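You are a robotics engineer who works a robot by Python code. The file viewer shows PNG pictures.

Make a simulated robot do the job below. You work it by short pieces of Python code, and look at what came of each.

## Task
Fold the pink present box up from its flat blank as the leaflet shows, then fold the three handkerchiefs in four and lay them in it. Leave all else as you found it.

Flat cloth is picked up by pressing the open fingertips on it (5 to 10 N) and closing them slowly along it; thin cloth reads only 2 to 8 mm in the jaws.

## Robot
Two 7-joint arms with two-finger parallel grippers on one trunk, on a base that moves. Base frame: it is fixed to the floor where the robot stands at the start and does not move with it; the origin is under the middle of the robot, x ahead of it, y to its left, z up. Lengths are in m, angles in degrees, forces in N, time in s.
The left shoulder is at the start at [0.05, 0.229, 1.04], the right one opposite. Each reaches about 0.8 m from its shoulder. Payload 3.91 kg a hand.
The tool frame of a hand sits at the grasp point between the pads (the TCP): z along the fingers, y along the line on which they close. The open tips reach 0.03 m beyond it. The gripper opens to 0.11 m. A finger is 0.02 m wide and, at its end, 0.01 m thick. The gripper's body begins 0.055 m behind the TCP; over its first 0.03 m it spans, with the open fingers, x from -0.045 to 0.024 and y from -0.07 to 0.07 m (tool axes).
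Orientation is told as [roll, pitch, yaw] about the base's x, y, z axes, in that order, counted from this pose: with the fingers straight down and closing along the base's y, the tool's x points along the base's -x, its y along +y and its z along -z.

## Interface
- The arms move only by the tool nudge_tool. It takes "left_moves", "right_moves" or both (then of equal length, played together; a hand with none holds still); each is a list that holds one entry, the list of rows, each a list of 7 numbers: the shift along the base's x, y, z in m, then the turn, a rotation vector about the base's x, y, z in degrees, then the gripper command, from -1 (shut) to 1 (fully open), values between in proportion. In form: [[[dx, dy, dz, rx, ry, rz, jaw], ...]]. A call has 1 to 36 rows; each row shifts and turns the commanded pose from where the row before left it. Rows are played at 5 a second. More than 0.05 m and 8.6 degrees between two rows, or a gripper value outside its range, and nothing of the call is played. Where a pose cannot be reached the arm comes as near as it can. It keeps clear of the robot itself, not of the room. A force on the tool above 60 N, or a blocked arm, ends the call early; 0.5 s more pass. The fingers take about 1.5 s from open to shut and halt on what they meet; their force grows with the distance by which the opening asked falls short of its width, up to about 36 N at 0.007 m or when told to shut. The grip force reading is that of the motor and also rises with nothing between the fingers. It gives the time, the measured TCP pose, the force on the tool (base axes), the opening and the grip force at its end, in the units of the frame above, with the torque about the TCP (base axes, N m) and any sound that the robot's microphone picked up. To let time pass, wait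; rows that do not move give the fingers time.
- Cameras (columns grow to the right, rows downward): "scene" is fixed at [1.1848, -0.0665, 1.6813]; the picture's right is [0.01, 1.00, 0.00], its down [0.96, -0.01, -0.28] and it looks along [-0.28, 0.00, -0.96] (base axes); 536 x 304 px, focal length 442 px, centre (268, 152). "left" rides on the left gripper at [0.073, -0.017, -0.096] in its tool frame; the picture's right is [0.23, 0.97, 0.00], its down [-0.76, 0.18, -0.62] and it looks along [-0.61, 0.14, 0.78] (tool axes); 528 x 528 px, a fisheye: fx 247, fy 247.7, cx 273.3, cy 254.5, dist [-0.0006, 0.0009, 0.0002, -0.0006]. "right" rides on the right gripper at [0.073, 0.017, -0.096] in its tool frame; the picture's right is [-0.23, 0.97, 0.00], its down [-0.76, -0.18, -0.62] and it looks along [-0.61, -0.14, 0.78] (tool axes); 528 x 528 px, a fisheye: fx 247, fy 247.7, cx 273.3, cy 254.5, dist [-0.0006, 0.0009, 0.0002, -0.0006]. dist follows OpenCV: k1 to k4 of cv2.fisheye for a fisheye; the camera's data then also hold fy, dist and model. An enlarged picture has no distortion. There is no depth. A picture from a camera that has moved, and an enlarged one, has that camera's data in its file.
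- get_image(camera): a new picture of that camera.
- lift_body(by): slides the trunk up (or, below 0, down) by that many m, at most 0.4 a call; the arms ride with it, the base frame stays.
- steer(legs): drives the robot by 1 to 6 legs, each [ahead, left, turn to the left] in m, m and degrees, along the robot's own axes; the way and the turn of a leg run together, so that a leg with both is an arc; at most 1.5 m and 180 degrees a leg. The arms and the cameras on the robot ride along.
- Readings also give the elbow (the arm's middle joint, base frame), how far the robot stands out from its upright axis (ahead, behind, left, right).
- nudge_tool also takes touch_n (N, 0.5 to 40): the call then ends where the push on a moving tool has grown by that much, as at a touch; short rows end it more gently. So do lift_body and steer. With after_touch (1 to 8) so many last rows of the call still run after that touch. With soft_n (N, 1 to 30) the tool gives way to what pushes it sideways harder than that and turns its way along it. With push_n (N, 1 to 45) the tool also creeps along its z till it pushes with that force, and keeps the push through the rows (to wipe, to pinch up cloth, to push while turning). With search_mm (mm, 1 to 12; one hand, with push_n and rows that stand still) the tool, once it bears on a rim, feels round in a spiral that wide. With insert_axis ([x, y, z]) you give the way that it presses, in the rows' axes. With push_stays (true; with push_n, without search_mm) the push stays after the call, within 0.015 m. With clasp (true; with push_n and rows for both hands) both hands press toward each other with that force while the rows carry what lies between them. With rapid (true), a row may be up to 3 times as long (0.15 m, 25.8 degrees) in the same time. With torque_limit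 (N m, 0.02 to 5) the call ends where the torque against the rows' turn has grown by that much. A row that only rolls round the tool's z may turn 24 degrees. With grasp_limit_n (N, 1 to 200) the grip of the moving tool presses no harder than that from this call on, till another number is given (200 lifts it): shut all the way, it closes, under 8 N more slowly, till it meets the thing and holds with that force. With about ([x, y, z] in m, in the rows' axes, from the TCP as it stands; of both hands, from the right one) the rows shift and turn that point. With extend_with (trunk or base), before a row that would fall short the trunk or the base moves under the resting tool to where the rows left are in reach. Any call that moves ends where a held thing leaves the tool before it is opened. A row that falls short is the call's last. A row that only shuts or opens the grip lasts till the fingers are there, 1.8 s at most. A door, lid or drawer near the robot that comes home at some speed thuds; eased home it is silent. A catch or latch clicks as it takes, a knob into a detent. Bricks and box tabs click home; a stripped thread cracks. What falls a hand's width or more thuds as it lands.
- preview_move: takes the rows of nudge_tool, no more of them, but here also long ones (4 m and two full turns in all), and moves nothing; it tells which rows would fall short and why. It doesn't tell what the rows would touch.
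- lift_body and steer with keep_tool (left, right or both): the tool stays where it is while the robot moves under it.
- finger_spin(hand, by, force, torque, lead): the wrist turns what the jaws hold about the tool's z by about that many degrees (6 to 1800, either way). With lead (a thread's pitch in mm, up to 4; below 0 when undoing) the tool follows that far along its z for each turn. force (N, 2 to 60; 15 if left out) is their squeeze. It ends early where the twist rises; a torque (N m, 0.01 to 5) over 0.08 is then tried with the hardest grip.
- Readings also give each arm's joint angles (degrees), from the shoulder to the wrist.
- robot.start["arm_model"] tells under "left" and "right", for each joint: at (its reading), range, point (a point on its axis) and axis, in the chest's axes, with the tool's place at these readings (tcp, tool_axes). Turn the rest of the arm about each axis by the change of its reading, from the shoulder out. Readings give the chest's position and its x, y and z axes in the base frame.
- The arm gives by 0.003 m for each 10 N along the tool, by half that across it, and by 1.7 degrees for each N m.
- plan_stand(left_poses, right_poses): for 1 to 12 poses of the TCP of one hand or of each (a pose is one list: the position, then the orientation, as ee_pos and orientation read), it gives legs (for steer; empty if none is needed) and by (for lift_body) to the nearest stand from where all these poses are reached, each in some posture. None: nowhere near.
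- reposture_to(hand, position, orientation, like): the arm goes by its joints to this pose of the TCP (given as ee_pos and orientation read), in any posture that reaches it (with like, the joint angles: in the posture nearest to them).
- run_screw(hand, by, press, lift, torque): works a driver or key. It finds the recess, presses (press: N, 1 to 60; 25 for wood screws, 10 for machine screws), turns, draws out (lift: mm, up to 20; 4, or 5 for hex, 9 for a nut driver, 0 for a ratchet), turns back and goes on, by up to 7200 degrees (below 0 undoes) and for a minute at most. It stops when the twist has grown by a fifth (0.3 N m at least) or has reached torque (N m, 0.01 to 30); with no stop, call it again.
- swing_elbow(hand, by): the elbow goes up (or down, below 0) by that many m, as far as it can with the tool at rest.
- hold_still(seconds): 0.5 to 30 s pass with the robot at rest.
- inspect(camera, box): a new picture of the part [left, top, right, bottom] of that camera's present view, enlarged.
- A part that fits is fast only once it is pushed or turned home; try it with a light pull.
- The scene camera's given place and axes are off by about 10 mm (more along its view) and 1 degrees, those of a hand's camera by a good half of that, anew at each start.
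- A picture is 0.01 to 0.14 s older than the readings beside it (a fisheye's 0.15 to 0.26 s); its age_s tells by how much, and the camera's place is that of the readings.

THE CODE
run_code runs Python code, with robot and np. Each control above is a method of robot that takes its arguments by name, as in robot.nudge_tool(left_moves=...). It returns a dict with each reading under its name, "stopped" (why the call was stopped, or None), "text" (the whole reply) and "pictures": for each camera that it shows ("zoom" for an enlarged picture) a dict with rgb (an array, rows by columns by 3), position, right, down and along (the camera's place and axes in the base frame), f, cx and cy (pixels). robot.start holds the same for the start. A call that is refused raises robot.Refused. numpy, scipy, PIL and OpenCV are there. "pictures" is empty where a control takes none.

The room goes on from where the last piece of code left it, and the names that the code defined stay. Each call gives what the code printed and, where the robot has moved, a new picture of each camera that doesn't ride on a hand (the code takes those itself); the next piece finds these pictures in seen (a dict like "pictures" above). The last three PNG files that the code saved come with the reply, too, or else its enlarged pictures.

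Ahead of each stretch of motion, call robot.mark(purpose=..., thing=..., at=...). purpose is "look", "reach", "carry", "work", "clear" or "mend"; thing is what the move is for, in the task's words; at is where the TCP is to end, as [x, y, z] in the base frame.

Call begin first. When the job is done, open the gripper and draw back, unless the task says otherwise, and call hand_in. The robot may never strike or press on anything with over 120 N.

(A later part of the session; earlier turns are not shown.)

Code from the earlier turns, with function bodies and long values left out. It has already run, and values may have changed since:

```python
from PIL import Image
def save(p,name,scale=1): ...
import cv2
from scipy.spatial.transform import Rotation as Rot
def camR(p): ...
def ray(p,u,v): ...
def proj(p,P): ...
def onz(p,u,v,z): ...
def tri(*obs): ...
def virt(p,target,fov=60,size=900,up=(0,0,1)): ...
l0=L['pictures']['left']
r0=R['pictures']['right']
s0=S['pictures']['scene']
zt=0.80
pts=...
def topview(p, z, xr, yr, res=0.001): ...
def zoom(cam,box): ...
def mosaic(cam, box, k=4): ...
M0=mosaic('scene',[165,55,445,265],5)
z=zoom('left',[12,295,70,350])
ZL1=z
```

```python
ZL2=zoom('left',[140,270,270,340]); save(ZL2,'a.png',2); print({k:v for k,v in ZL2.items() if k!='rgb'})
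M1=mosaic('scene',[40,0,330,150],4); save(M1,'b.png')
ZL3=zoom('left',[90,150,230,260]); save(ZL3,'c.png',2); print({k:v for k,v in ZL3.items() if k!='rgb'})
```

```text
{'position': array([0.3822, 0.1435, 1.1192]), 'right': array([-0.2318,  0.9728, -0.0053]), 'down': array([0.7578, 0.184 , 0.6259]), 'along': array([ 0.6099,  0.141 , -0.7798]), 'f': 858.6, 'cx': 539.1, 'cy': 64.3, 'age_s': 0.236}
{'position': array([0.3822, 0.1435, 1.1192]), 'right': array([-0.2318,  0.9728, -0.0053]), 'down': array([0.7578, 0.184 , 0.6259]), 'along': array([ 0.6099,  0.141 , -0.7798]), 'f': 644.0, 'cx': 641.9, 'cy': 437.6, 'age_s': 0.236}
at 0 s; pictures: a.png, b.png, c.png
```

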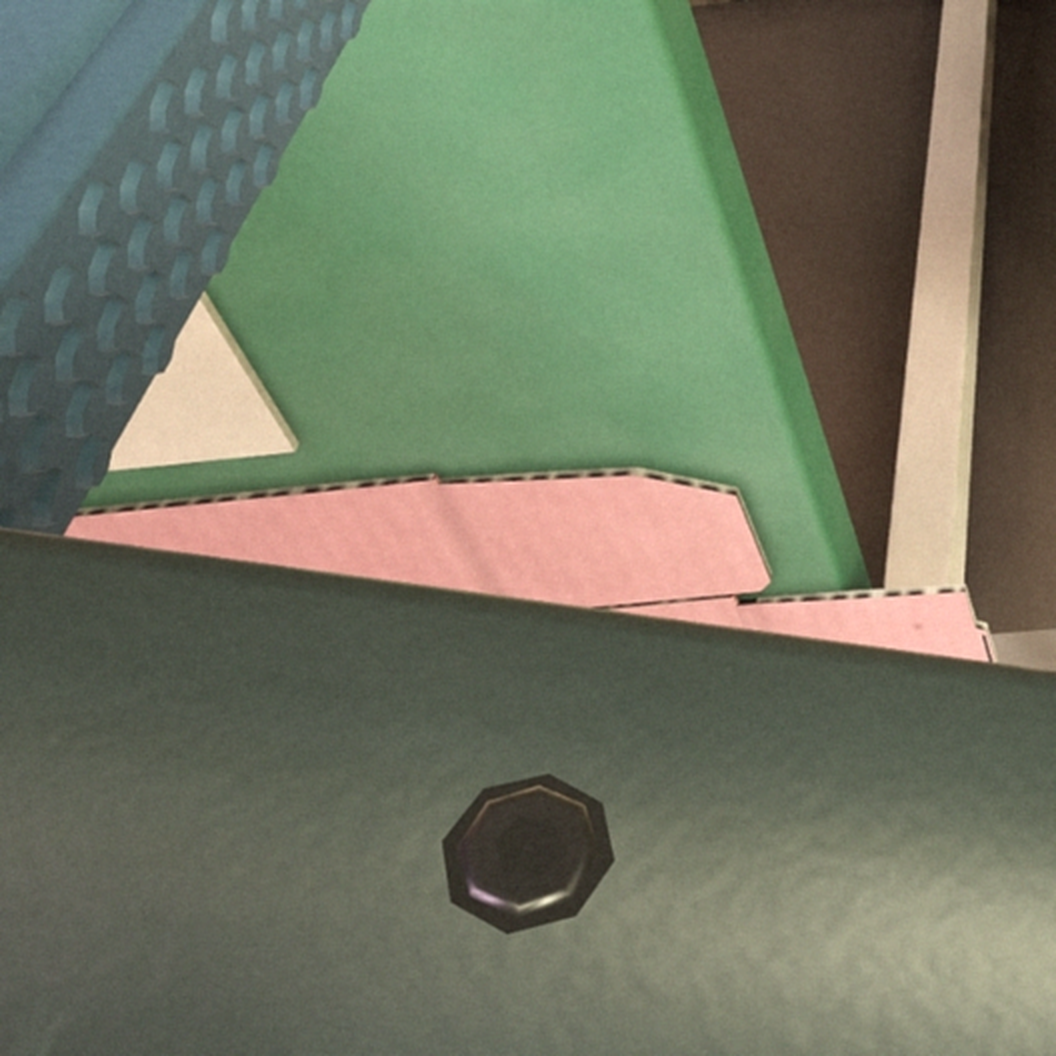

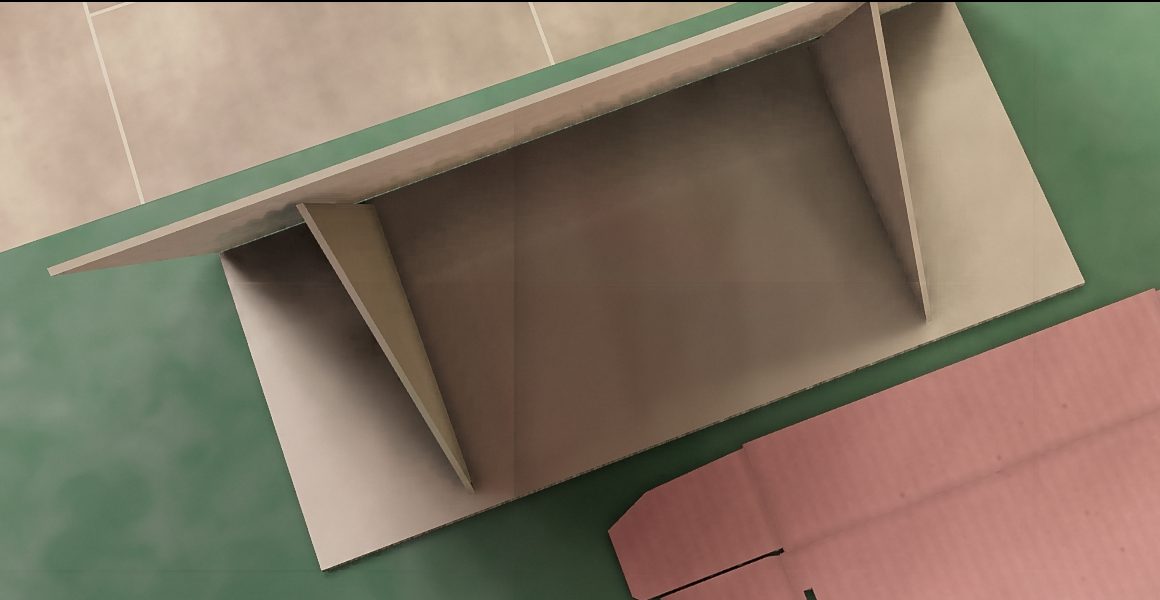

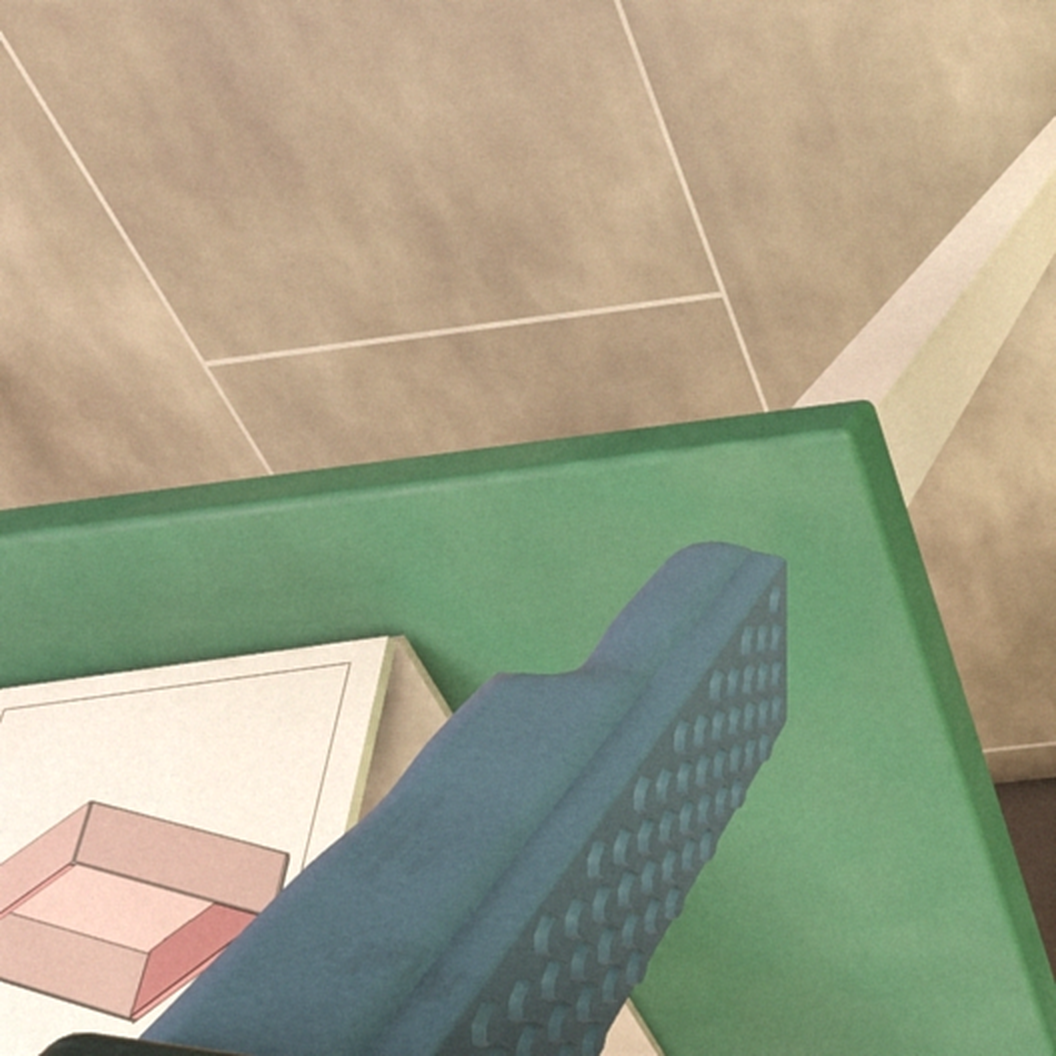

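```python
pairs=dict(stand=((294,451),(730,78)),side=((436,479),(818,87)),ear1=((637,474),(941,52)),ear2=((735,494),(1008,57)),ear3=((769,581),(1046,132)),outer=((736,600),(1025,156)),inner=((963,594),(1180,115)))
for k,(a,b) in pairs.items(): print(k,tri((ZL2,a[0]/2,a[1]/2),(M0,*b)))
zt=0.825
# leaflet top edge: plane through left camera
def unrot(u,v): return 527-(u+.5)*528/900+.5, 527-(v+.5)*528/900+.5
d1=ray(ZL1,*unrot(582,548)); d2=ray(ZL1,*unrot(899,536)); n=np.cross(d1,d2)
for (u,v) in [(48,269),(780,3)]:
    d=ray(M1,u,v); t=n@(ZL1['position']-M1['position'])/(n@d); print('top',M1['position']+t*d)
pts=dict(fA=(355,414),fB=(878,210),fC=(1058,587),fD=(512,808),sA=(302,283),sB=(818,87),sC=(1126,731),sD=(572,958),
 eL1=(50,550),eL2=(181,919),eR1=(1180,115),eR2=(1351,449),oL1=(200,473),oL2=(351,872),oR1=(1025,156),oR2=(1209,524),
 slot1=(385,461),slot1b=(416,540),slot2=(466,664),slot2b=(498,746),slot3=(894,264),slot3b=(928,338),slot4=(986,458),slot4b=(1022,536),
 tabE1=(1028,0),tabE2=(1399,765),tabF1=(1399,797),tabF2=(768,1049),earA=(136,388),earA2=(166,472),earB=(1008,57),earB2=(1046,132),earC=(1288,613),earD=(360,992))
W={k:onz(M0,*p,zt+0.003) for k,p in pts.items()}
dv=(W['fB']-W['fA']+W['fC']-W['fD']); print('blank ang',np.degrees(np.arctan2(dv[1],dv[0]))-90)
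dv=W['tabF1']-W['tabF2']; print('table ang',np.degrees(np.arctan2(dv[1],dv[0]))-90)
dv=W['tabE2']-W['tabE1']; print('table ang',np.degrees(np.arctan2(dv[1],dv[0])))
C0=np.mean([W[k] for k in('fA','fB','fC','fD')],0); print(C0)
dv=(W['fB']-W['fA']+W['fC']-W['fD']); a=np.arctan2(dv[1],dv[0])-np.pi/2
Rb=Rot.from_euler('z',a).as_matrix()
for k in W: print(k,((W[k]-C0)@Rb*1000)[:2].round(1))
```

```text
stand (array([0.7611, 0.0267, 0.8281]), array([0.0017, 0.0017]))
side (array([0.7651, 0.0629, 0.8273]), array([0.0027, 0.0027]))
ear1 (array([0.7498, 0.1149, 0.8282]), array([0.0036, 0.0036]))
ear2 (array([0.7525, 0.1419, 0.8282]), array([0.0049, 0.0049]))
ear3 (array([0.7876, 0.1552, 0.8283]), array([0.0051, 0.0051]))
outer (array([0.7984, 0.1465, 0.8281]), array([0.0042, 0.0042]))
inner (array([0.7811, 0.2102, 0.8287]), array([0.0068, 0.0068]))
top [ 0.8797 -0.3852  1.084 ]
top [ 0.7663 -0.1145  1.0817]
blank ang 21.72335732399317
table ang 20.43108171840761
table ang 19.951590832576198
[0.9465 0.0107 0.828 ]
fA [ -85.9 -116.1]
fB [-86.7 117.6]
fC [ 86.7 116. ]
fD [  85.9 -117.5]
sA [-147.1 -116. ]
sB [-147.4  117.7]
sC [148.5 115.1]
sD [ 146.9 -117.9]
eL1 [ -78.7 -249. ]
eL2 [  77.3 -249.9]
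eR1 [-77.8 253.8]
eR2 [ 80.  250.6]
oL1 [ -86.2 -182.8]
oL2 [  85.2 -183.7]
oR1 [-85.6 185. ]
oR2 [ 86.3 183.2]
slot1 [ -62.7 -112.1]
slot1b [ -27.4 -112.6]
slot2 [  26.8 -112.9]
slot2b [  61.5 -113.4]
slot3 [-62.3 113.6]
slot3b [-27.6 112.8]
slot4 [ 27.7 112.6]
slot4b [ 62.5 111.9]
tabE1 [-150.6  217.9]
tabE2 [200.5 207.1]
tabF1 [211.4 201.1]
tabF2 [205.5 -62.8]
earA [-129.9 -194.6]
earA2 [ -91.8 -195.3]
earB [-129.6  198.3]
earB2 [-92.2 198. ]
earC [130.6 195.4]
earD [ 128.3 -196.7]
at 0 s; pictures: none, as the robot has not moved
```

```python
lib = r'''
import numpy as np, cv2
from scipy.spatial.transform import Rotation as Rot, Slerp
R0=np.diag([-1.,1.,-1.])
def rpy2R(o): return Rot.from_euler('xyz',o,degrees=True).as_matrix()@R0
def R2rpy(R): return Rot.from_matrix(R@R0.T).as_euler('xyz',degrees=True)
def Rz(a): return Rot.from_euler('z',a,degrees=True).as_matrix()
def Ry(a): return Rot.from_euler('y',a,degrees=True).as_matrix()
def Rx(a): return Rot.from_euler('x',a,degrees=True).as_matrix()
def Rax(ax,a): ax=np.asarray(ax,float); return Rot.from_rotvec(ax/np.linalg.norm(ax)*np.radians(a)).as_matrix()
def ang(Ra,Rb): return np.degrees(Rot.from_matrix(Rb@Ra.T).magnitude())
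def jaw(w): return float(np.clip(w/0.055-1,-1,1))
'''
exec(lib)
TA=20.3; RT=Rz(TA)
def T(u,v,z): return RT@np.array([u,v,z],float)
def toT(P): return np.asarray(P)@RT
ST=dict(robot.start); JAW={'left':1.0,'right':1.0}; LOG=[]
def upd(r,show=True):
    global ST
    if 'left_ee_pos' in r: ST=r
    LOG.append({k:v for k,v in r.items() if k!='pictures'})
    if show:
        print('t',r.get('time_s'),'stopped:',r.get('stopped'))
        known=('time_s','left_','right_','trunk','robot x','stands','chest','at ')
        for ln in r['text'].split('\n'):
            if not ln.startswith(known): print('  >',ln)
        for h in('left','right'):
            print(' ',h,'T',toT(r[h+'_ee_pos']),'ori',r[h+'_orientation'],'F_T',toT(r[h+'_wrist_force']).round(1),'w',r[h+'_width'],'g',r[h+'_grip_force'],'q',r[h+'_joint angles'])
    return r
def pose(h): return np.array(ST[h+'_ee_pos'],float),rpy2R(ST[h+'_orientation'])
def dense(start,wps,blend=0.03):
    # start=(p,R,jaw); wps=[(p,R,jaw)] -> finely sampled path with rounded corners
    P=[np.asarray(start[0],float)]; Q=[start[1]]; J=[start[2]]
    for w in wps:
        P.append(np.asarray(w[0],float) if w[0] is not None else P[-1]); Q.append(w[1] if w[1] is not None else Q[-1]); J.append(w[2] if len(w)>2 and w[2] is not None else J[-1])
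    seg=[max(np.linalg.norm(P[i+1]-P[i]),ang(Q[i],Q[i+1])*0.0058,1e-4) for i in range(len(P)-1)]
    s=np.r_[0,np.cumsum(seg)]; N=max(int(s[-1]/0.0005),20); ss=np.linspace(0,s[-1],N)
    PP=np.stack([np.interp(ss,s,np.array(P)[:,k]) for k in range(3)],1); JJ=np.interp(ss,s,J)
    QQ=Slerp(s,Rot.from_matrix(np.array(Q)))(np.clip(ss,0,s[-1]))
    k=int(blend/(s[-1]/N)/2)
    if k>1 and len(wps)>1:
        k=min(k,N//2-1)
        ext=np.r_[2*PP[0]-PP[k:0:-1],PP,2*PP[-1]-PP[-2:-k-2:-1]]
        PP=np.stack([np.convolve(ext[:,c],np.ones(2*k+1)/(2*k+1),'valid') for c in range(3)],1)
    return ss,PP,QQ,JJ
def sample(d,n,ease=True):
    ss,PP,QQ,JJ=d; t=np.linspace(0,1,n+1)
    if ease and n>=4:
        w=np.ones(n); w[0]=w[-1]=0.45
        if n>=7: w[0]=w[-1]=0.35; w[1]=w[-2]=0.75
        t=np.r_[0,np.cumsum(w)]/w.sum()
    x=t*ss[-1]; sl=Slerp(ss,QQ)
    return [(np.array([np.interp(a,ss,PP[:,k]) for k in range(3)]),sl(min(a,ss[-1])).as_matrix(),float(np.interp(a,ss,JJ))) for a in x]
def torows(seq):
    return [[*map(float,b[0]-a[0]),*map(float,np.degrees(Rot.from_matrix(b[1]@a[1].T).as_rotvec())),float(np.clip(b[2],-1,1))] for a,b in zip(seq[:-1],seq[1:])]
def plan(left=None,right=None,step=0.04,blend=0.03,n=None,ease=True,starts={}):
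    D={h:dense(starts.get(h,(*pose(h),JAW[h])),w,blend) for h,w in(('left',left),('right',right)) if w}
    if n is None:
        n=max(1,int(np.ceil(max(d[0][-1] for d in D.values())/step)))
        if ease and n>=3: n+=2
    while True:
        seqs={h:sample(d,n,ease) for h,d in D.items()}; rows={h:torows(s) for h,s in seqs.items()}
        if all(np.linalg.norm(r[:3])<0.0495 and np.linalg.norm(r[3:6])<8.5 for rr in rows.values() for r in rr): break
        n+=1
    return rows,seqs
def prev(rows):
    n=len(next(iter(rows.values())))
    r=robot.preview_move(**{h+'_moves':[rr[:36]] for h,rr in rows.items()}); return r['text']
def play(rows,show=True,**kw):
    n=len(next(iter(rows.values()))); r=None
    k=int(np.ceil(n/36)); m=int(np.ceil(n/k))
    for i in range(0,n,m):
        r=robot.nudge_tool(**{h+'_moves':[rr[i:i+m]] for h,rr in rows.items()},**kw)
        for h,rr in rows.items(): JAW[h]=rr[i:i+m][-1][6]
        upd(r,show and (i+m>=n or bool(r['stopped'])))
        if r['stopped']: break
    return r
def go(left=None,right=None,step=0.04,blend=0.03,n=None,ease=True,hold=0,show=True,starts={},**kw):
    rows,_=plan(left,right,step,blend,n,ease,starts)
    for h in rows: rows[h]+=[[0,0,0,0,0,0,rows[h][-1][6]]]*hold
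    return play(rows,show,**kw)
def mark(p,t,at): robot.mark(purpose=p,thing=t,at=[float(x) for x in at])
def pic(c): return robot.get_image(camera=c)['pictures'][c]
tgt=(T(0.36,-0.52,1.27),RT@Rz(-15)@Ry(-28)@R0,1.0)
rows,_=plan(right=[tgt]); print(len(rows['right']),prev(rows))
```

```text
11 every row is in reach
at 0 s; pictures: scene
```

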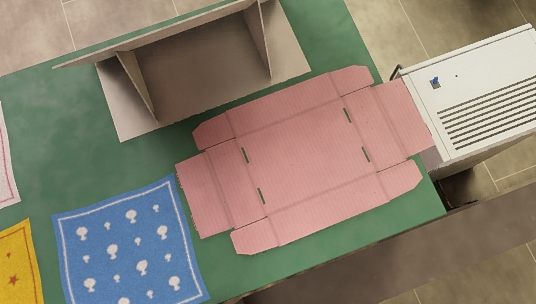

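```python
mark('look','handkerchiefs and leaflet',tgt[0])
r=play(rows)
r1=pic('right'); Image.fromarray(r1['rgb']).rotate(180).resize((1056,1056),Image.LANCZOS).save('a.png')
def tview(p,z,ur,vr,res=0.001,grid=0.1):
    us=np.arange(ur[1],ur[0],-res); vs=np.arange(vr[1],vr[0],-res)
    V,U=np.meshgrid(vs,us); P=np.stack([U,V,np.full_like(U,z)],-1)@RT.T
    m=proj(p,P).astype(np.float32)
    im=cv2.remap(np.ascontiguousarray(p['rgb']),m[...,0],m[...,1],cv2.INTER_CUBIC)
    if grid:
        for u in np.arange(np.ceil(ur[0]/grid)*grid,ur[1],grid):
            y=int(round((ur[1]-u)/res)); cv2.line(im,(0,y),(14,y),(255,255,0),1); cv2.putText(im,'%.2f'%u,(16,y+4),0,0.4,(255,255,0),1)
            for v in np.arange(np.ceil(vr[0]/grid)*grid,vr[1],grid):
                x=int(round((vr[1]-v)/res)); cv2.drawMarker(im,(x,y),(255,255,0),cv2.MARKER_CROSS,5,1)
        for v in np.arange(np.ceil(vr[0]/grid)*grid,vr[1],grid):
            x=int(round((vr[1]-v)/res)); cv2.putText(im,'%.2f'%v,(x-18,12),0,0.4,(255,255,0),1)
    return im
Image.fromarray(tview(r1,zt,(0.2,1.4),(-1.7,0.3),0.0015)).save('b.png')
```

```text
t 2.7 stopped: None
  > right joints allow a turn about the tool's z of: [350.0, 0.0]
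  left T [ 0.482  -0.0077  1.0229] ori [-0.3, -0.3, 0.3] F_T [ 0.   0.  -0.2] w 0.1099 g 0.0 q [120.2, 36.9, -99.8, 94.4, 114.5, -96.5, 57.1]
  right T [ 0.3593 -0.5198  1.2703] ori [-0.1, -27.9, 5.4] F_T [0.1 0.4 0.2] w 0.1099 g 0.1 q [139.2, 39.7, -96.4, 51.6, -79.2, 105.4, -172.0]
at 3 s; pictures: scene, a.png, b.png
```

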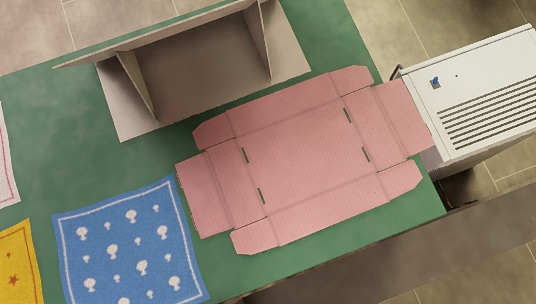

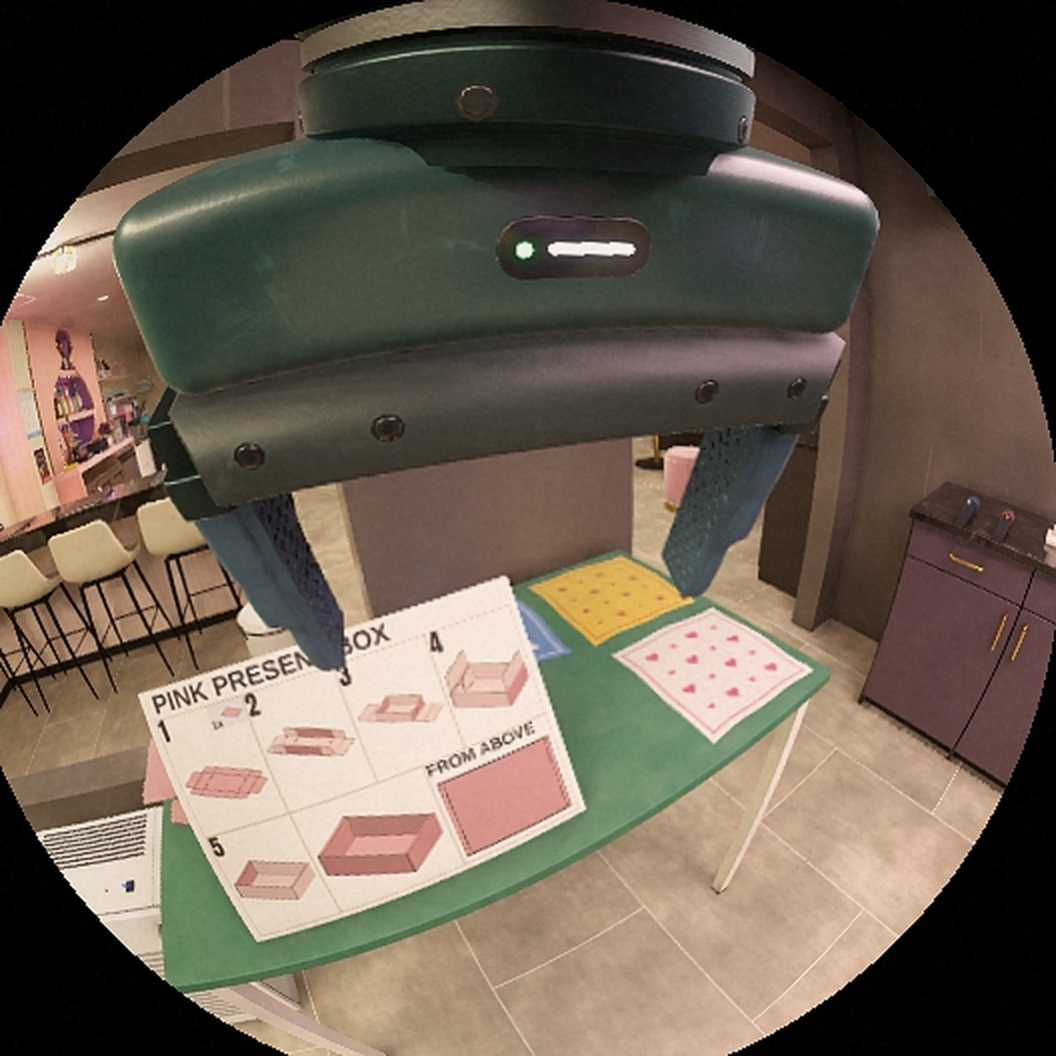

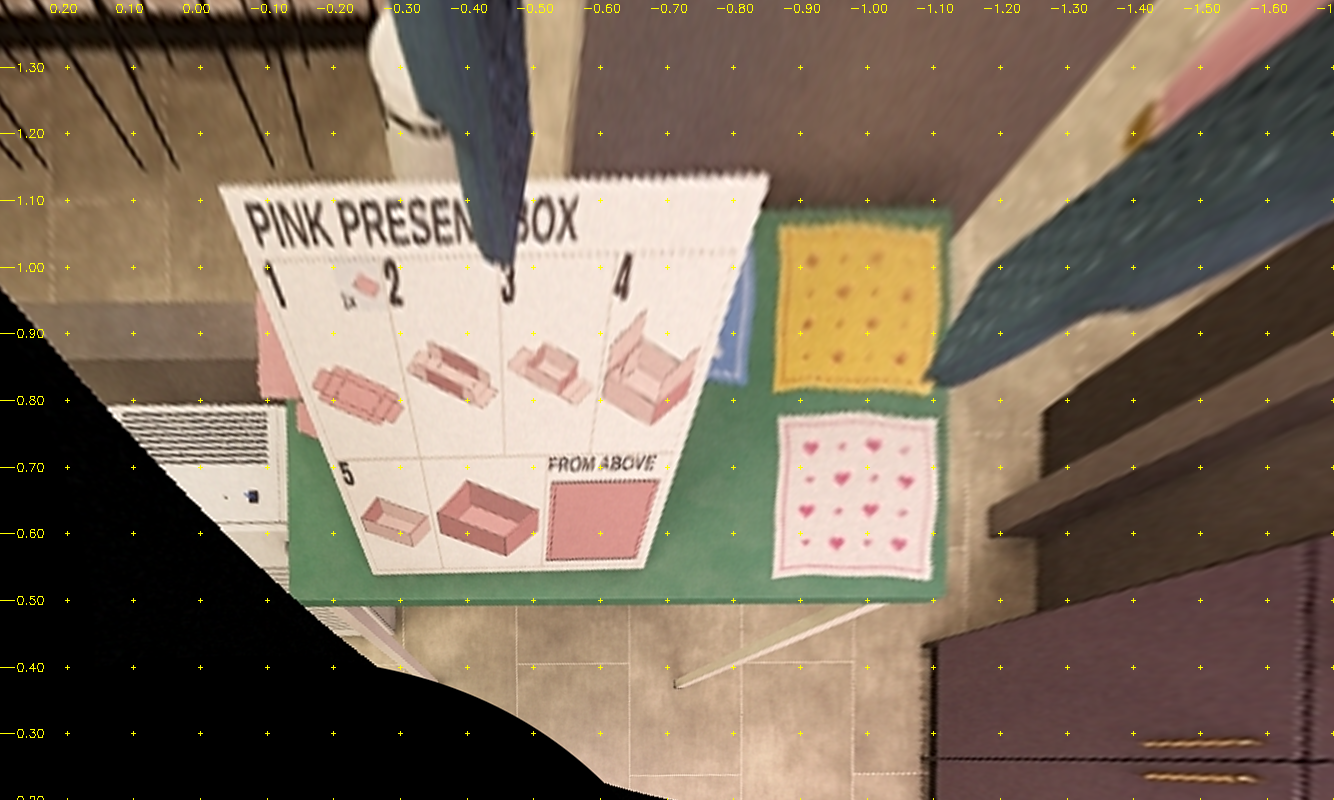

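```python
def save180(p,name,scale=1):
    im=Image.fromarray(np.asarray(p['rgb'])).rotate(180)
    im.resize((int(im.width*scale),int(im.height*scale)),Image.LANCZOS).save(name)
ZR1=zoom('right',[228,50,465,245]); save180(ZR1,'a.png',2)
ZR2=zoom('right',[105,145,275,260]); save180(ZR2,'b.png',2)
ZR3=zoom('right',[250,160,400,245]); save180(ZR3,'c.png',2)
pv=robot.preview_move(right_moves=[[[0,0,-0.01,0,0,0,1]]]); print(pv.keys(),pv['text'])
```

```text
dict_keys(['stopped', 'text', 'every row is in reach', 'pictures']) every row is in reach
at 3 s; pictures: scene, a.png, b.png, c.png
```

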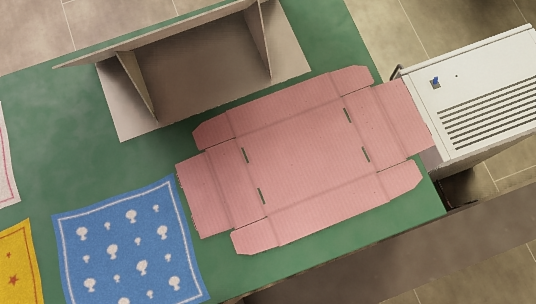

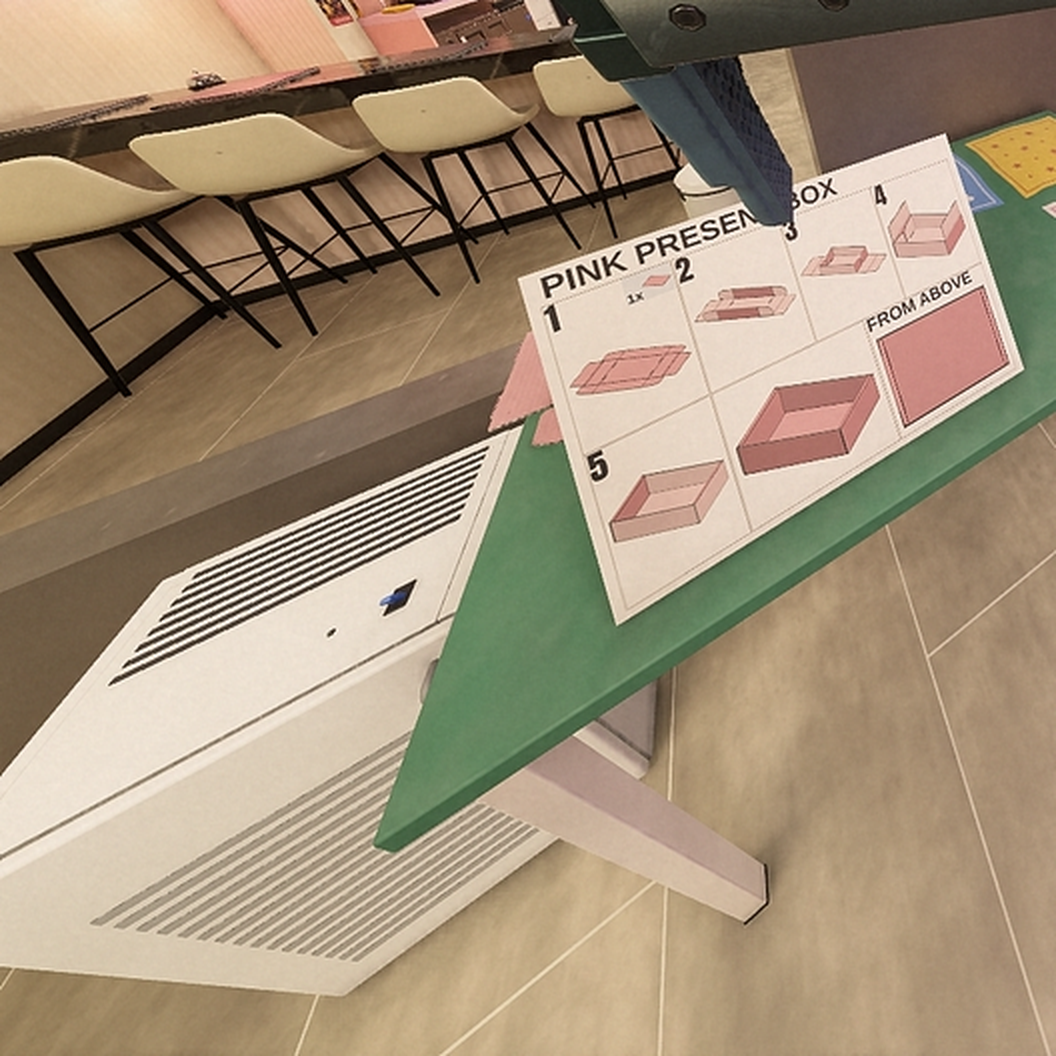

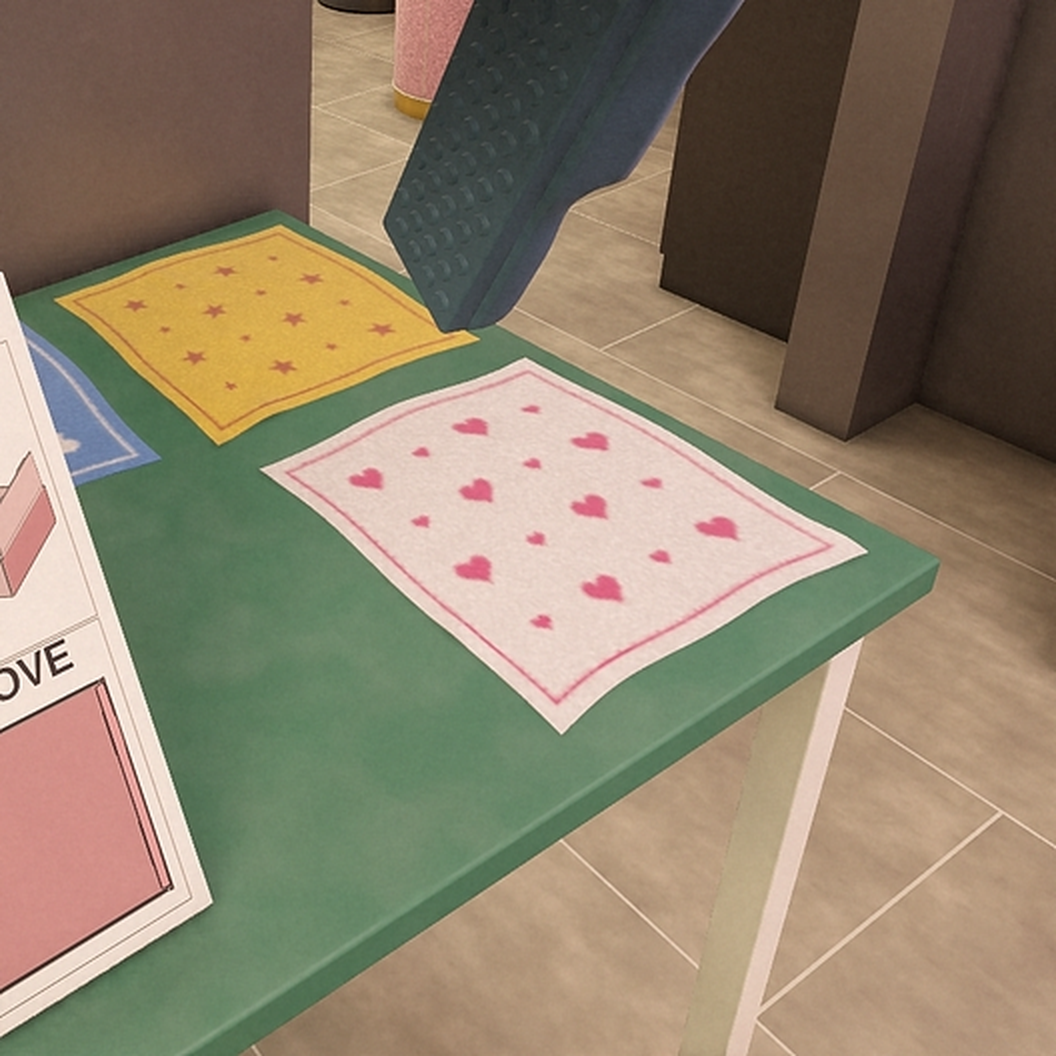

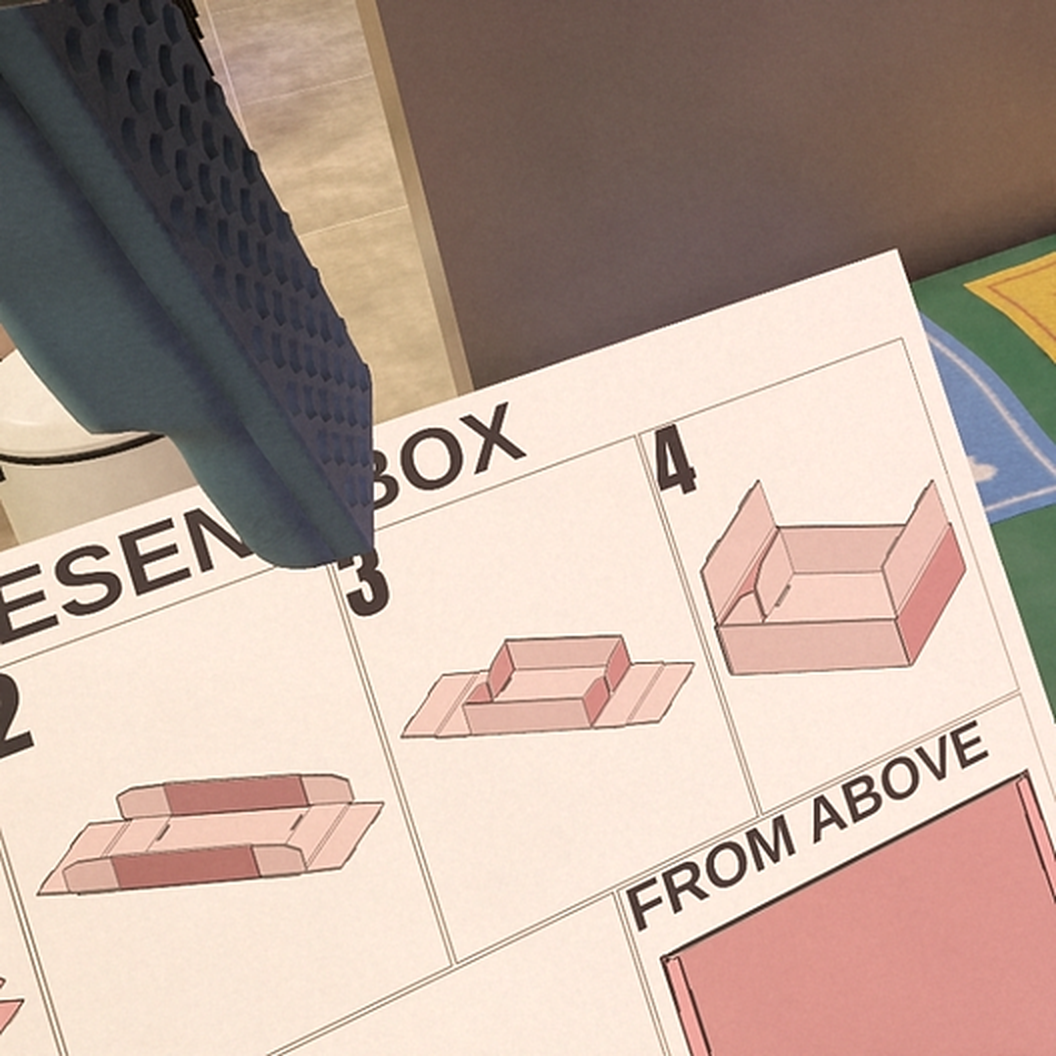

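```python
def u180(u,v,s=2,n=528): return n-1-((u+.5)/s-.5), n-1-((v+.5)/s-.5)
def u1(u,v,s=2): return (u+.5)/s-.5,(v+.5)/s-.5
def pr(k,X): print(k,toT(X[0]),X[1])
pr('stand TR',tri((ZR3,*u180(896,250)),(M1,48,269)))
pr('stand BR',tri((ZR2,*u180(212,903)),(M1,220,256)))
pr('stand BL',tri((ZR1,*u180(617,624)),(ZL3,*u1(387,636))))
pr('tab NL top',tri((ZR1,*u180(377,840)),(ZL3,*u1(848,431))))
pr('blue NR',tri((ZR2,*u180(160,459)),(s0,52.5,215)))
pr('yel NL',tri((ZR2,*u180(220,445)),(s0,29,218)))
pr('white FL',tri((ZR2,*u180(260,469)),(s0,20.5,201.5)))
pr('inner corner',tri((ZR1,*u180(489,431)),(M0,1180,115)))
pr('inner corner',tri((ZR1,*u180(489,431)),(ZL2,*u1(963,594))))
for k,(p,uv) in dict(BL=(ZR1,(617,624)),BR=(ZR1,(1024,370)),tabNL=(ZR1,(377,840)),tabNR=(ZR2,(936,560)),tabFR=(ZR2,(276,211)),wNL=(ZR2,(562,734)),wNR=(ZR2,(866,551)),wFR=(ZR2,(525,359)),wFL=(ZR2,(260,469)),yNL=(ZR2,(220,445)),yNR=(ZR2,(478,339)),yFR=(ZR2,(280,225)),yFL=(ZR2,(55,301)),bNR=(ZR2,(160,459))).items():
    print(k,toT(onz(p,*u180(*uv),zt)))
for k,uv in dict(b1=(322,570),b2=(1083,283),b3=(220,256),b4=(956,3),rib1=(472,491),rib2=(927,320)).items(): print(k,toT(onz(M1,*uv,zt+0.003)))
for k,uv in dict(TL=(518,277),TR=(946,134)).items(): print(k,toT(onz(ZR1,*u180(*uv),1.083)))
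print('blank',toT(C0))
```

```text
stand TR [ 0.6897 -0.6642  1.0791] [0.0037 0.0037]
stand BR [ 0.5471 -0.6618  0.8291] [0.0002 0.0002]
stand BL [ 0.5437 -0.2554  0.8153] [0.0015 0.0015]
tab NL top [ 0.5102 -0.1207  0.8036] [0.0025 0.0025]
blue NR [ 0.8286 -0.8216  0.8225] [0.0008 0.0008]
yel NL [ 0.8184 -0.8647  0.8226] [0.0015 0.0015]
white FL [ 0.7815 -0.8715  0.8235] [0.0028 0.0028]
inner corner [ 0.8096 -0.0766  0.823 ] [0.0113 0.0113]
inner corner [ 0.817  -0.0831  0.8145] [0.0012 0.0012]
BL [ 0.54   -0.2593  0.825 ]
BR [ 0.5479 -0.6637  0.825 ]
tabNL [ 0.5024 -0.1351  0.825 ]
tabNR [ 0.5085 -1.1165  0.825 ]
tabFR [ 1.0862 -1.1233  0.825 ]
wNL [ 0.5333 -0.858   0.825 ]
wNR [ 0.532  -1.0943  0.825 ]
wFR [ 0.7737 -1.1024  0.825 ]
wFL [ 0.779  -0.8669  0.825 ]
yNL [ 0.8153 -0.861   0.825 ]
yNR [ 0.8127 -1.097   0.825 ]
yFR [ 1.0598 -1.107   0.825 ]
yFL [ 1.0621 -0.8674  0.825 ]
bNR [ 0.8255 -0.8189  0.825 ]
b1 [ 0.735  -0.6581  0.828 ]
b2 [ 0.7242 -0.2382  0.828 ]
b3 [ 0.5464 -0.6618  0.828 ]
b4 [ 0.5407 -0.2393  0.828 ]
rib1 [ 0.7213 -0.575   0.828 ]
rib2 [ 0.7148 -0.3232  0.828 ]
TL [ 0.6733 -0.2599  1.083 ]
TR [ 0.6772 -0.6572  1.083 ]
blank [ 0.8914 -0.3184  0.828 ]
at 3 s; pictures: none, as the robot has not moved
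```

```python
print('wheel L',tri((l0,293,38),(r0,380,50)))
print('wheel R',tri((l0,182,22),(r0,277,62)))
print('wheel L outer',onz(l0,315,25,0.08),'wheel R outer',onz(r0,255,50,0.08))
print('leg foot',toT(onz(ZR1,*u180(757,915),0.0)))
AM=robot.start['arm_model']
def chest(st=None):
    st=st or ST
    return np.array(st['chest position']),np.array(st['chest axes']).T
def fk(h,q,ch=None):
    m=AM[h]; cp,cR=ch or chest(); Rm=np.eye(3); t=np.zeros(3); pts=[]; axs=[]
    for i in range(7):
        a=np.array(m['axis'][i]); p=np.array(m['point'][i])
        pts.append(cp+cR@(Rm@p+t)); axs.append(cR@Rm@a)
        Ri=Rax(a,q[i]-m['at'][i]); t=t+Rm@(p-Ri@p); Rm=Rm@Ri
    return cp+cR@(Rm@np.array(m['tcp'])+t),cR@Rm@np.array(m['tool_axes']).T,np.array(pts),np.array(axs)
def ik(h,p,Rr,q0,ch=None,it=60):
    q=np.array(q0,float); rg=np.array(AM[h]['range'])
    for _ in range(it):
        P,Rq,pts,axs=fk(h,q,ch); e=np.r_[p-P,0.2*Rot.from_matrix(Rr@Rq.T).as_rotvec()]
        if np.linalg.norm(e)<2e-5: break
        J=np.r_[np.cross(axs,P-pts).T,0.2*axs.T]
        mg=np.minimum(q-rg[:,0],rg[:,1]-q); w=np.clip(mg/20,0.03,1)
        dq=w*(J.T@np.linalg.solve((J*w)@J.T+1e-5*np.eye(6),e)); dq*=min(1,0.2/np.abs(dq).max())
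        q=np.clip(q+np.degrees(dq),rg[:,0],rg[:,1])
    return q,np.linalg.norm(e)
def sim(h,seq,q0,ch=None,every=3):
    q=q0
    for i,s in enumerate(seq):
        q,e=ik(h,s[0],s[1],q,ch); pts=fk(h,q,ch)[2]
        if i%every==0 or i==len(seq)-1 or e>1e-3: print(i,q.round(0),'err %.4f'%e,'elb',toT(pts[3]).round(2),'wr',toT(pts[5]).round(2))
    return q
print(fk('right',ST['right_joint angles'])[0],ST['right_ee_pos'],ST['chest position'],ST['chest axes'])
ch1=(T(0.25,-0.42,1.26),RT)
ql=ST['left_joint angles']; p,Rq,_,_=fk('left',ql,ch1)
Rg=RT@Ry(30)@Rz(90)@R0; print('tool z',toT(Rg[:,2]))
G=T(0.675,-0.455,1.058); up=np.array([0,0,0.035])
wps=[(G-0.08*Rg[:,2],Rg,0),(G,Rg,0),(G+up,Rg,0),(T(0.72,-0.05,1.095),Rz(-90)@Rg,0),(T(0.93,-0.35,1.095),Rz(-180)@Rg,0),(T(0.93,-0.35,1.058),Rz(-180)@Rg,0)]
rows,seqs=plan(left=wps,starts={'left':(p,Rq,1)}); sim('left',seqs['left'],ql,ch1)
qr=ST['right_joint angles']; p,Rq,_,_=fk('right',qr,ch1)
Rd=RT@Ry(-15)@R0
wps=[(T(0.5,-0.75,1.15),RT@R0,1),(T(0.80,-0.40,0.95),Rd,1),(T(0.815,-0.36,0.853),Rd,1),(T(0.55,-0.38,0.853),Rd,1)]
rows,seqs=plan(right=wps,starts={'right':(p,Rq,1)}); sim('right',seqs['right'],qr,ch1)
```

```text
wheel L (array([0.222 , 0.1573, 0.3872]), array([0.0052, 0.0052]))
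wheel R (array([ 0.2259, -0.146 ,  0.4128]), array([0.0005, 0.0005]))
wheel L outer [0.0808 0.2277 0.08  ] wheel R outer [ 0.1233 -0.2031  0.08  ]
leg foot [ 0.5435 -0.1474  0.    ]
[ 0.5171 -0.3624  1.2699] [0.5173, -0.3629, 1.2703] [0.0, 0.0001, 1.0407] [[1.0, 0.0, 0.0], [0.0, 1.0, -0.0001], [0.0, 0.0001, 1.0]]
tool z [-0.5   -0.    -0.866]
0 [ 120.   37. -100.   94.  114.  -96.   57.] err 0.0000 elb [ 0.53 -0.02  1.39] wr [ 0.7  -0.26  1.43]
3 [ 119.   30. -103.   90.  117.  -97.   72.] err 0.0000 elb [ 0.55 -0.05  1.39] wr [ 0.72 -0.3   1.41]
6 [ 117.   20. -106.   82.  122.  -98.   91.] err 0.0000 elb [ 0.57 -0.11  1.39] wr [ 0.74 -0.35  1.39]
9 [ 113.   10. -109.   71.  128.  -99.  108.] err 0.0000 elb [ 0.59 -0.16  1.38] wr [ 0.77 -0.39  1.35]
12 [ 109.    1. -112.   59.  135. -101.  125.] err 0.0000 elb [ 0.6  -0.2   1.35] wr [ 0.79 -0.43  1.32]
15 [ 104.   -5. -114.   50.  140. -100.  140.] err 0.0000 elb [ 0.6  -0.24  1.32] wr [ 0.8  -0.45  1.28]
18 [ 104.    0. -114.   65.  138.  -93.  143.] err 0.0000 elb [ 0.6  -0.21  1.33] wr [ 0.77 -0.45  1.26]
21 [ 106.    9. -117.   73.  130.  -98.  122.] err 0.0000 elb [ 0.6  -0.16  1.34] wr [ 0.77 -0.39  1.26]
24 [ 109.   20. -120.   83.  118. -100.  101.] err 0.0000 elb [ 0.58 -0.1   1.35] wr [ 0.77 -0.33  1.26]
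27 [ 113.   31. -123.   92.  104.  -99.   78.] err 0.0000 elb [ 0.56 -0.05  1.36] wr [ 0.75 -0.25  1.26]
30 [ 117.   44. -128.   99.   89.  -94.   54.] err 0.0000 elb [0.51 0.01 1.36] wr [ 0.73 -0.17  1.26]
33 [ 117.   42. -127.   98.   83.  -87.   38.] err 0.0000 elb [0.52 0.   1.36] wr [ 0.73 -0.19  1.26]
36 [ 113.   33. -124.   93.   81.  -80.   24.] err 0.0000 elb [ 0.55 -0.04  1.36] wr [ 0.75 -0.24  1.26]
39 [ 110.   25. -120.   84.   80.  -72.    6.] err 0.0000 elb [ 0.58 -0.08  1.35] wr [ 0.77 -0.29  1.26]
42 [ 105.   16. -116.   70.   82.  -63.  -17.] err 0.0000 elb [ 0.59 -0.12  1.33] wr [ 0.8  -0.33  1.26]
45 [  98.    9. -113.   55.   85.  -57.  -37.] err 0.0000 elb [ 0.61 -0.16  1.3 ] wr [ 0.84 -0.35  1.24]
46 [  97.    8. -114.   55.   85.  -56.  -37.] err 0.0000 elb [ 0.61 -0.16  1.29] wr [ 0.84 -0.35  1.22]
0 [ 139.   40.  -96.   52.  -79.  105. -172.] err 0.0000 elb [ 0.47 -0.83  1.45] wr [ 0.68 -0.79  1.66]
3 [ 143.   53. -102.   77.  -73.  105. -159.] err 0.0000 elb [ 0.43 -0.88  1.42] wr [ 0.64 -0.78  1.6 ]
6 [ 143.   67. -105.  104.  -70.  106. -145.] err 0.0000 elb [ 0.39 -0.93  1.37] wr [ 0.59 -0.77  1.52]
9 [ 142.   81. -109.  125.  -69.  106. -135.] err 0.0000 elb [ 0.35 -0.95  1.31] wr [ 0.55 -0.76  1.43]
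12 [ 136.   93. -114.  141.  -74.  105. -129.] err 0.0000 elb [ 0.31 -0.96  1.26] wr [ 0.5  -0.75  1.34]
15 [ 126.   67. -122.  137.  -83.   80. -114.] err 0.0000 elb [ 0.42 -0.93  1.33] wr [ 0.56 -0.66  1.29]
18 [ 114.   43. -121.  123.  -90.   67. -103.] err 0.0000 elb [ 0.52 -0.85  1.35] wr [ 0.62 -0.58  1.24]
21 [ 104.   23. -119.  103.  -93.   62. -101.] err 0.0000 elb [ 0.59 -0.76  1.32] wr [ 0.68 -0.5   1.19]
24 [  94.    5. -118.   75.  -94.   59. -107.] err 0.0000 elb [ 0.61 -0.66  1.27] wr [ 0.74 -0.42  1.14]
27 [  77.  -11. -119.   42.  -94.   55. -118.] err 0.0000 elb [ 0.59 -0.57  1.18] wr [ 0.76 -0.37  1.05]
30 [  83.   -5. -127.   75. -105.   53.  -88.] err 0.0000 elb [ 0.6  -0.6   1.21] wr [ 0.66 -0.37  1.04]
33 [  86.   -6. -130.   99. -119.   58.  -61.] err 0.0000 elb [ 0.61 -0.6   1.22] wr [ 0.54 -0.38  1.04]
35 [  85.   -7. -130.  105. -123.   62.  -52.] err 0.0000 elb [ 0.6  -0.6   1.22] wr [ 0.5  -0.38  1.04]
at 3 s; pictures: none, as the robot has not moved
```

```python
def leg_to(u,v,hd=TA):
    x,y,h=ST['robot x, y, heading']; d=Rz(-h)@(T(u,v,0)-np.array([x,y,0])); th=hd-h
    s=np.sinc(np.radians(th/2)/np.pi); d=Rz(-th/2)@d/s
    return [float(d[0]),float(d[1]),float(th)]
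mark('reach','leaflet stand (in the way of the blank)',G)
r=upd(robot.lift_body(by=0.22))
lg=leg_to(0.25,-0.42); print(lg)
r=upd(robot.steer(legs=[lg])); print(r['robot x, y, heading'],toT([*r['robot x, y, heading'][:2],0]),r['chest position'],r['stands out'],r['trunk travel left (down, up)'])
l1=pic('left'); save180(l1,'a.png',2)
r2=pic('right'); save180(r2,'b.png',2)
```

```text
t 6.0 stopped: None
  left T [ 0.4819 -0.0075  1.2423] ori [-0.3, -0.3, 0.3] F_T [ 0.1 -0.  -0.1] w 0.1099 g 0.1 q [120.3, 36.9, -99.8, 94.3, 114.6, -96.6, 57.1]
  right T [ 0.3592 -0.5202  1.4889] ori [0.0, -28.1, 5.3] F_T [-0.7  0.4  0.3] w 0.1099 g 0.0 q [139.5, 39.7, -97.1, 51.5, -78.7, 105.1, -172.0]
[0.3172283829664842, -0.37036847390561867, 20.5]
t 10.2 stopped: None
  left T [ 0.7027 -0.2587  1.243 ] ori [-0.3, -0.3, 20.8] F_T [ 0.   0.  -0.1] w 0.1099 g 0.1 q [120.4, 36.9, -99.7, 94.2, 114.6, -96.7, 57.1]
  right T [ 0.7669 -0.7807  1.4896] ori [0.0, -28.1, 25.8] F_T [-0.6 -0.1  0.2] w 0.1099 g 0.2 q [139.6, 39.6, -97.0, 51.4, -78.7, 105.1, -172.0]
[0.3793, -0.3079, 20.4] [ 0.2489 -0.4204  0.    ] [0.3791, -0.3077, 1.2593] [0.54, 0.3, 0.46, 0.48] [-0.479, 0.024]
at 10 s; pictures: scene, a.png, b.png
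```

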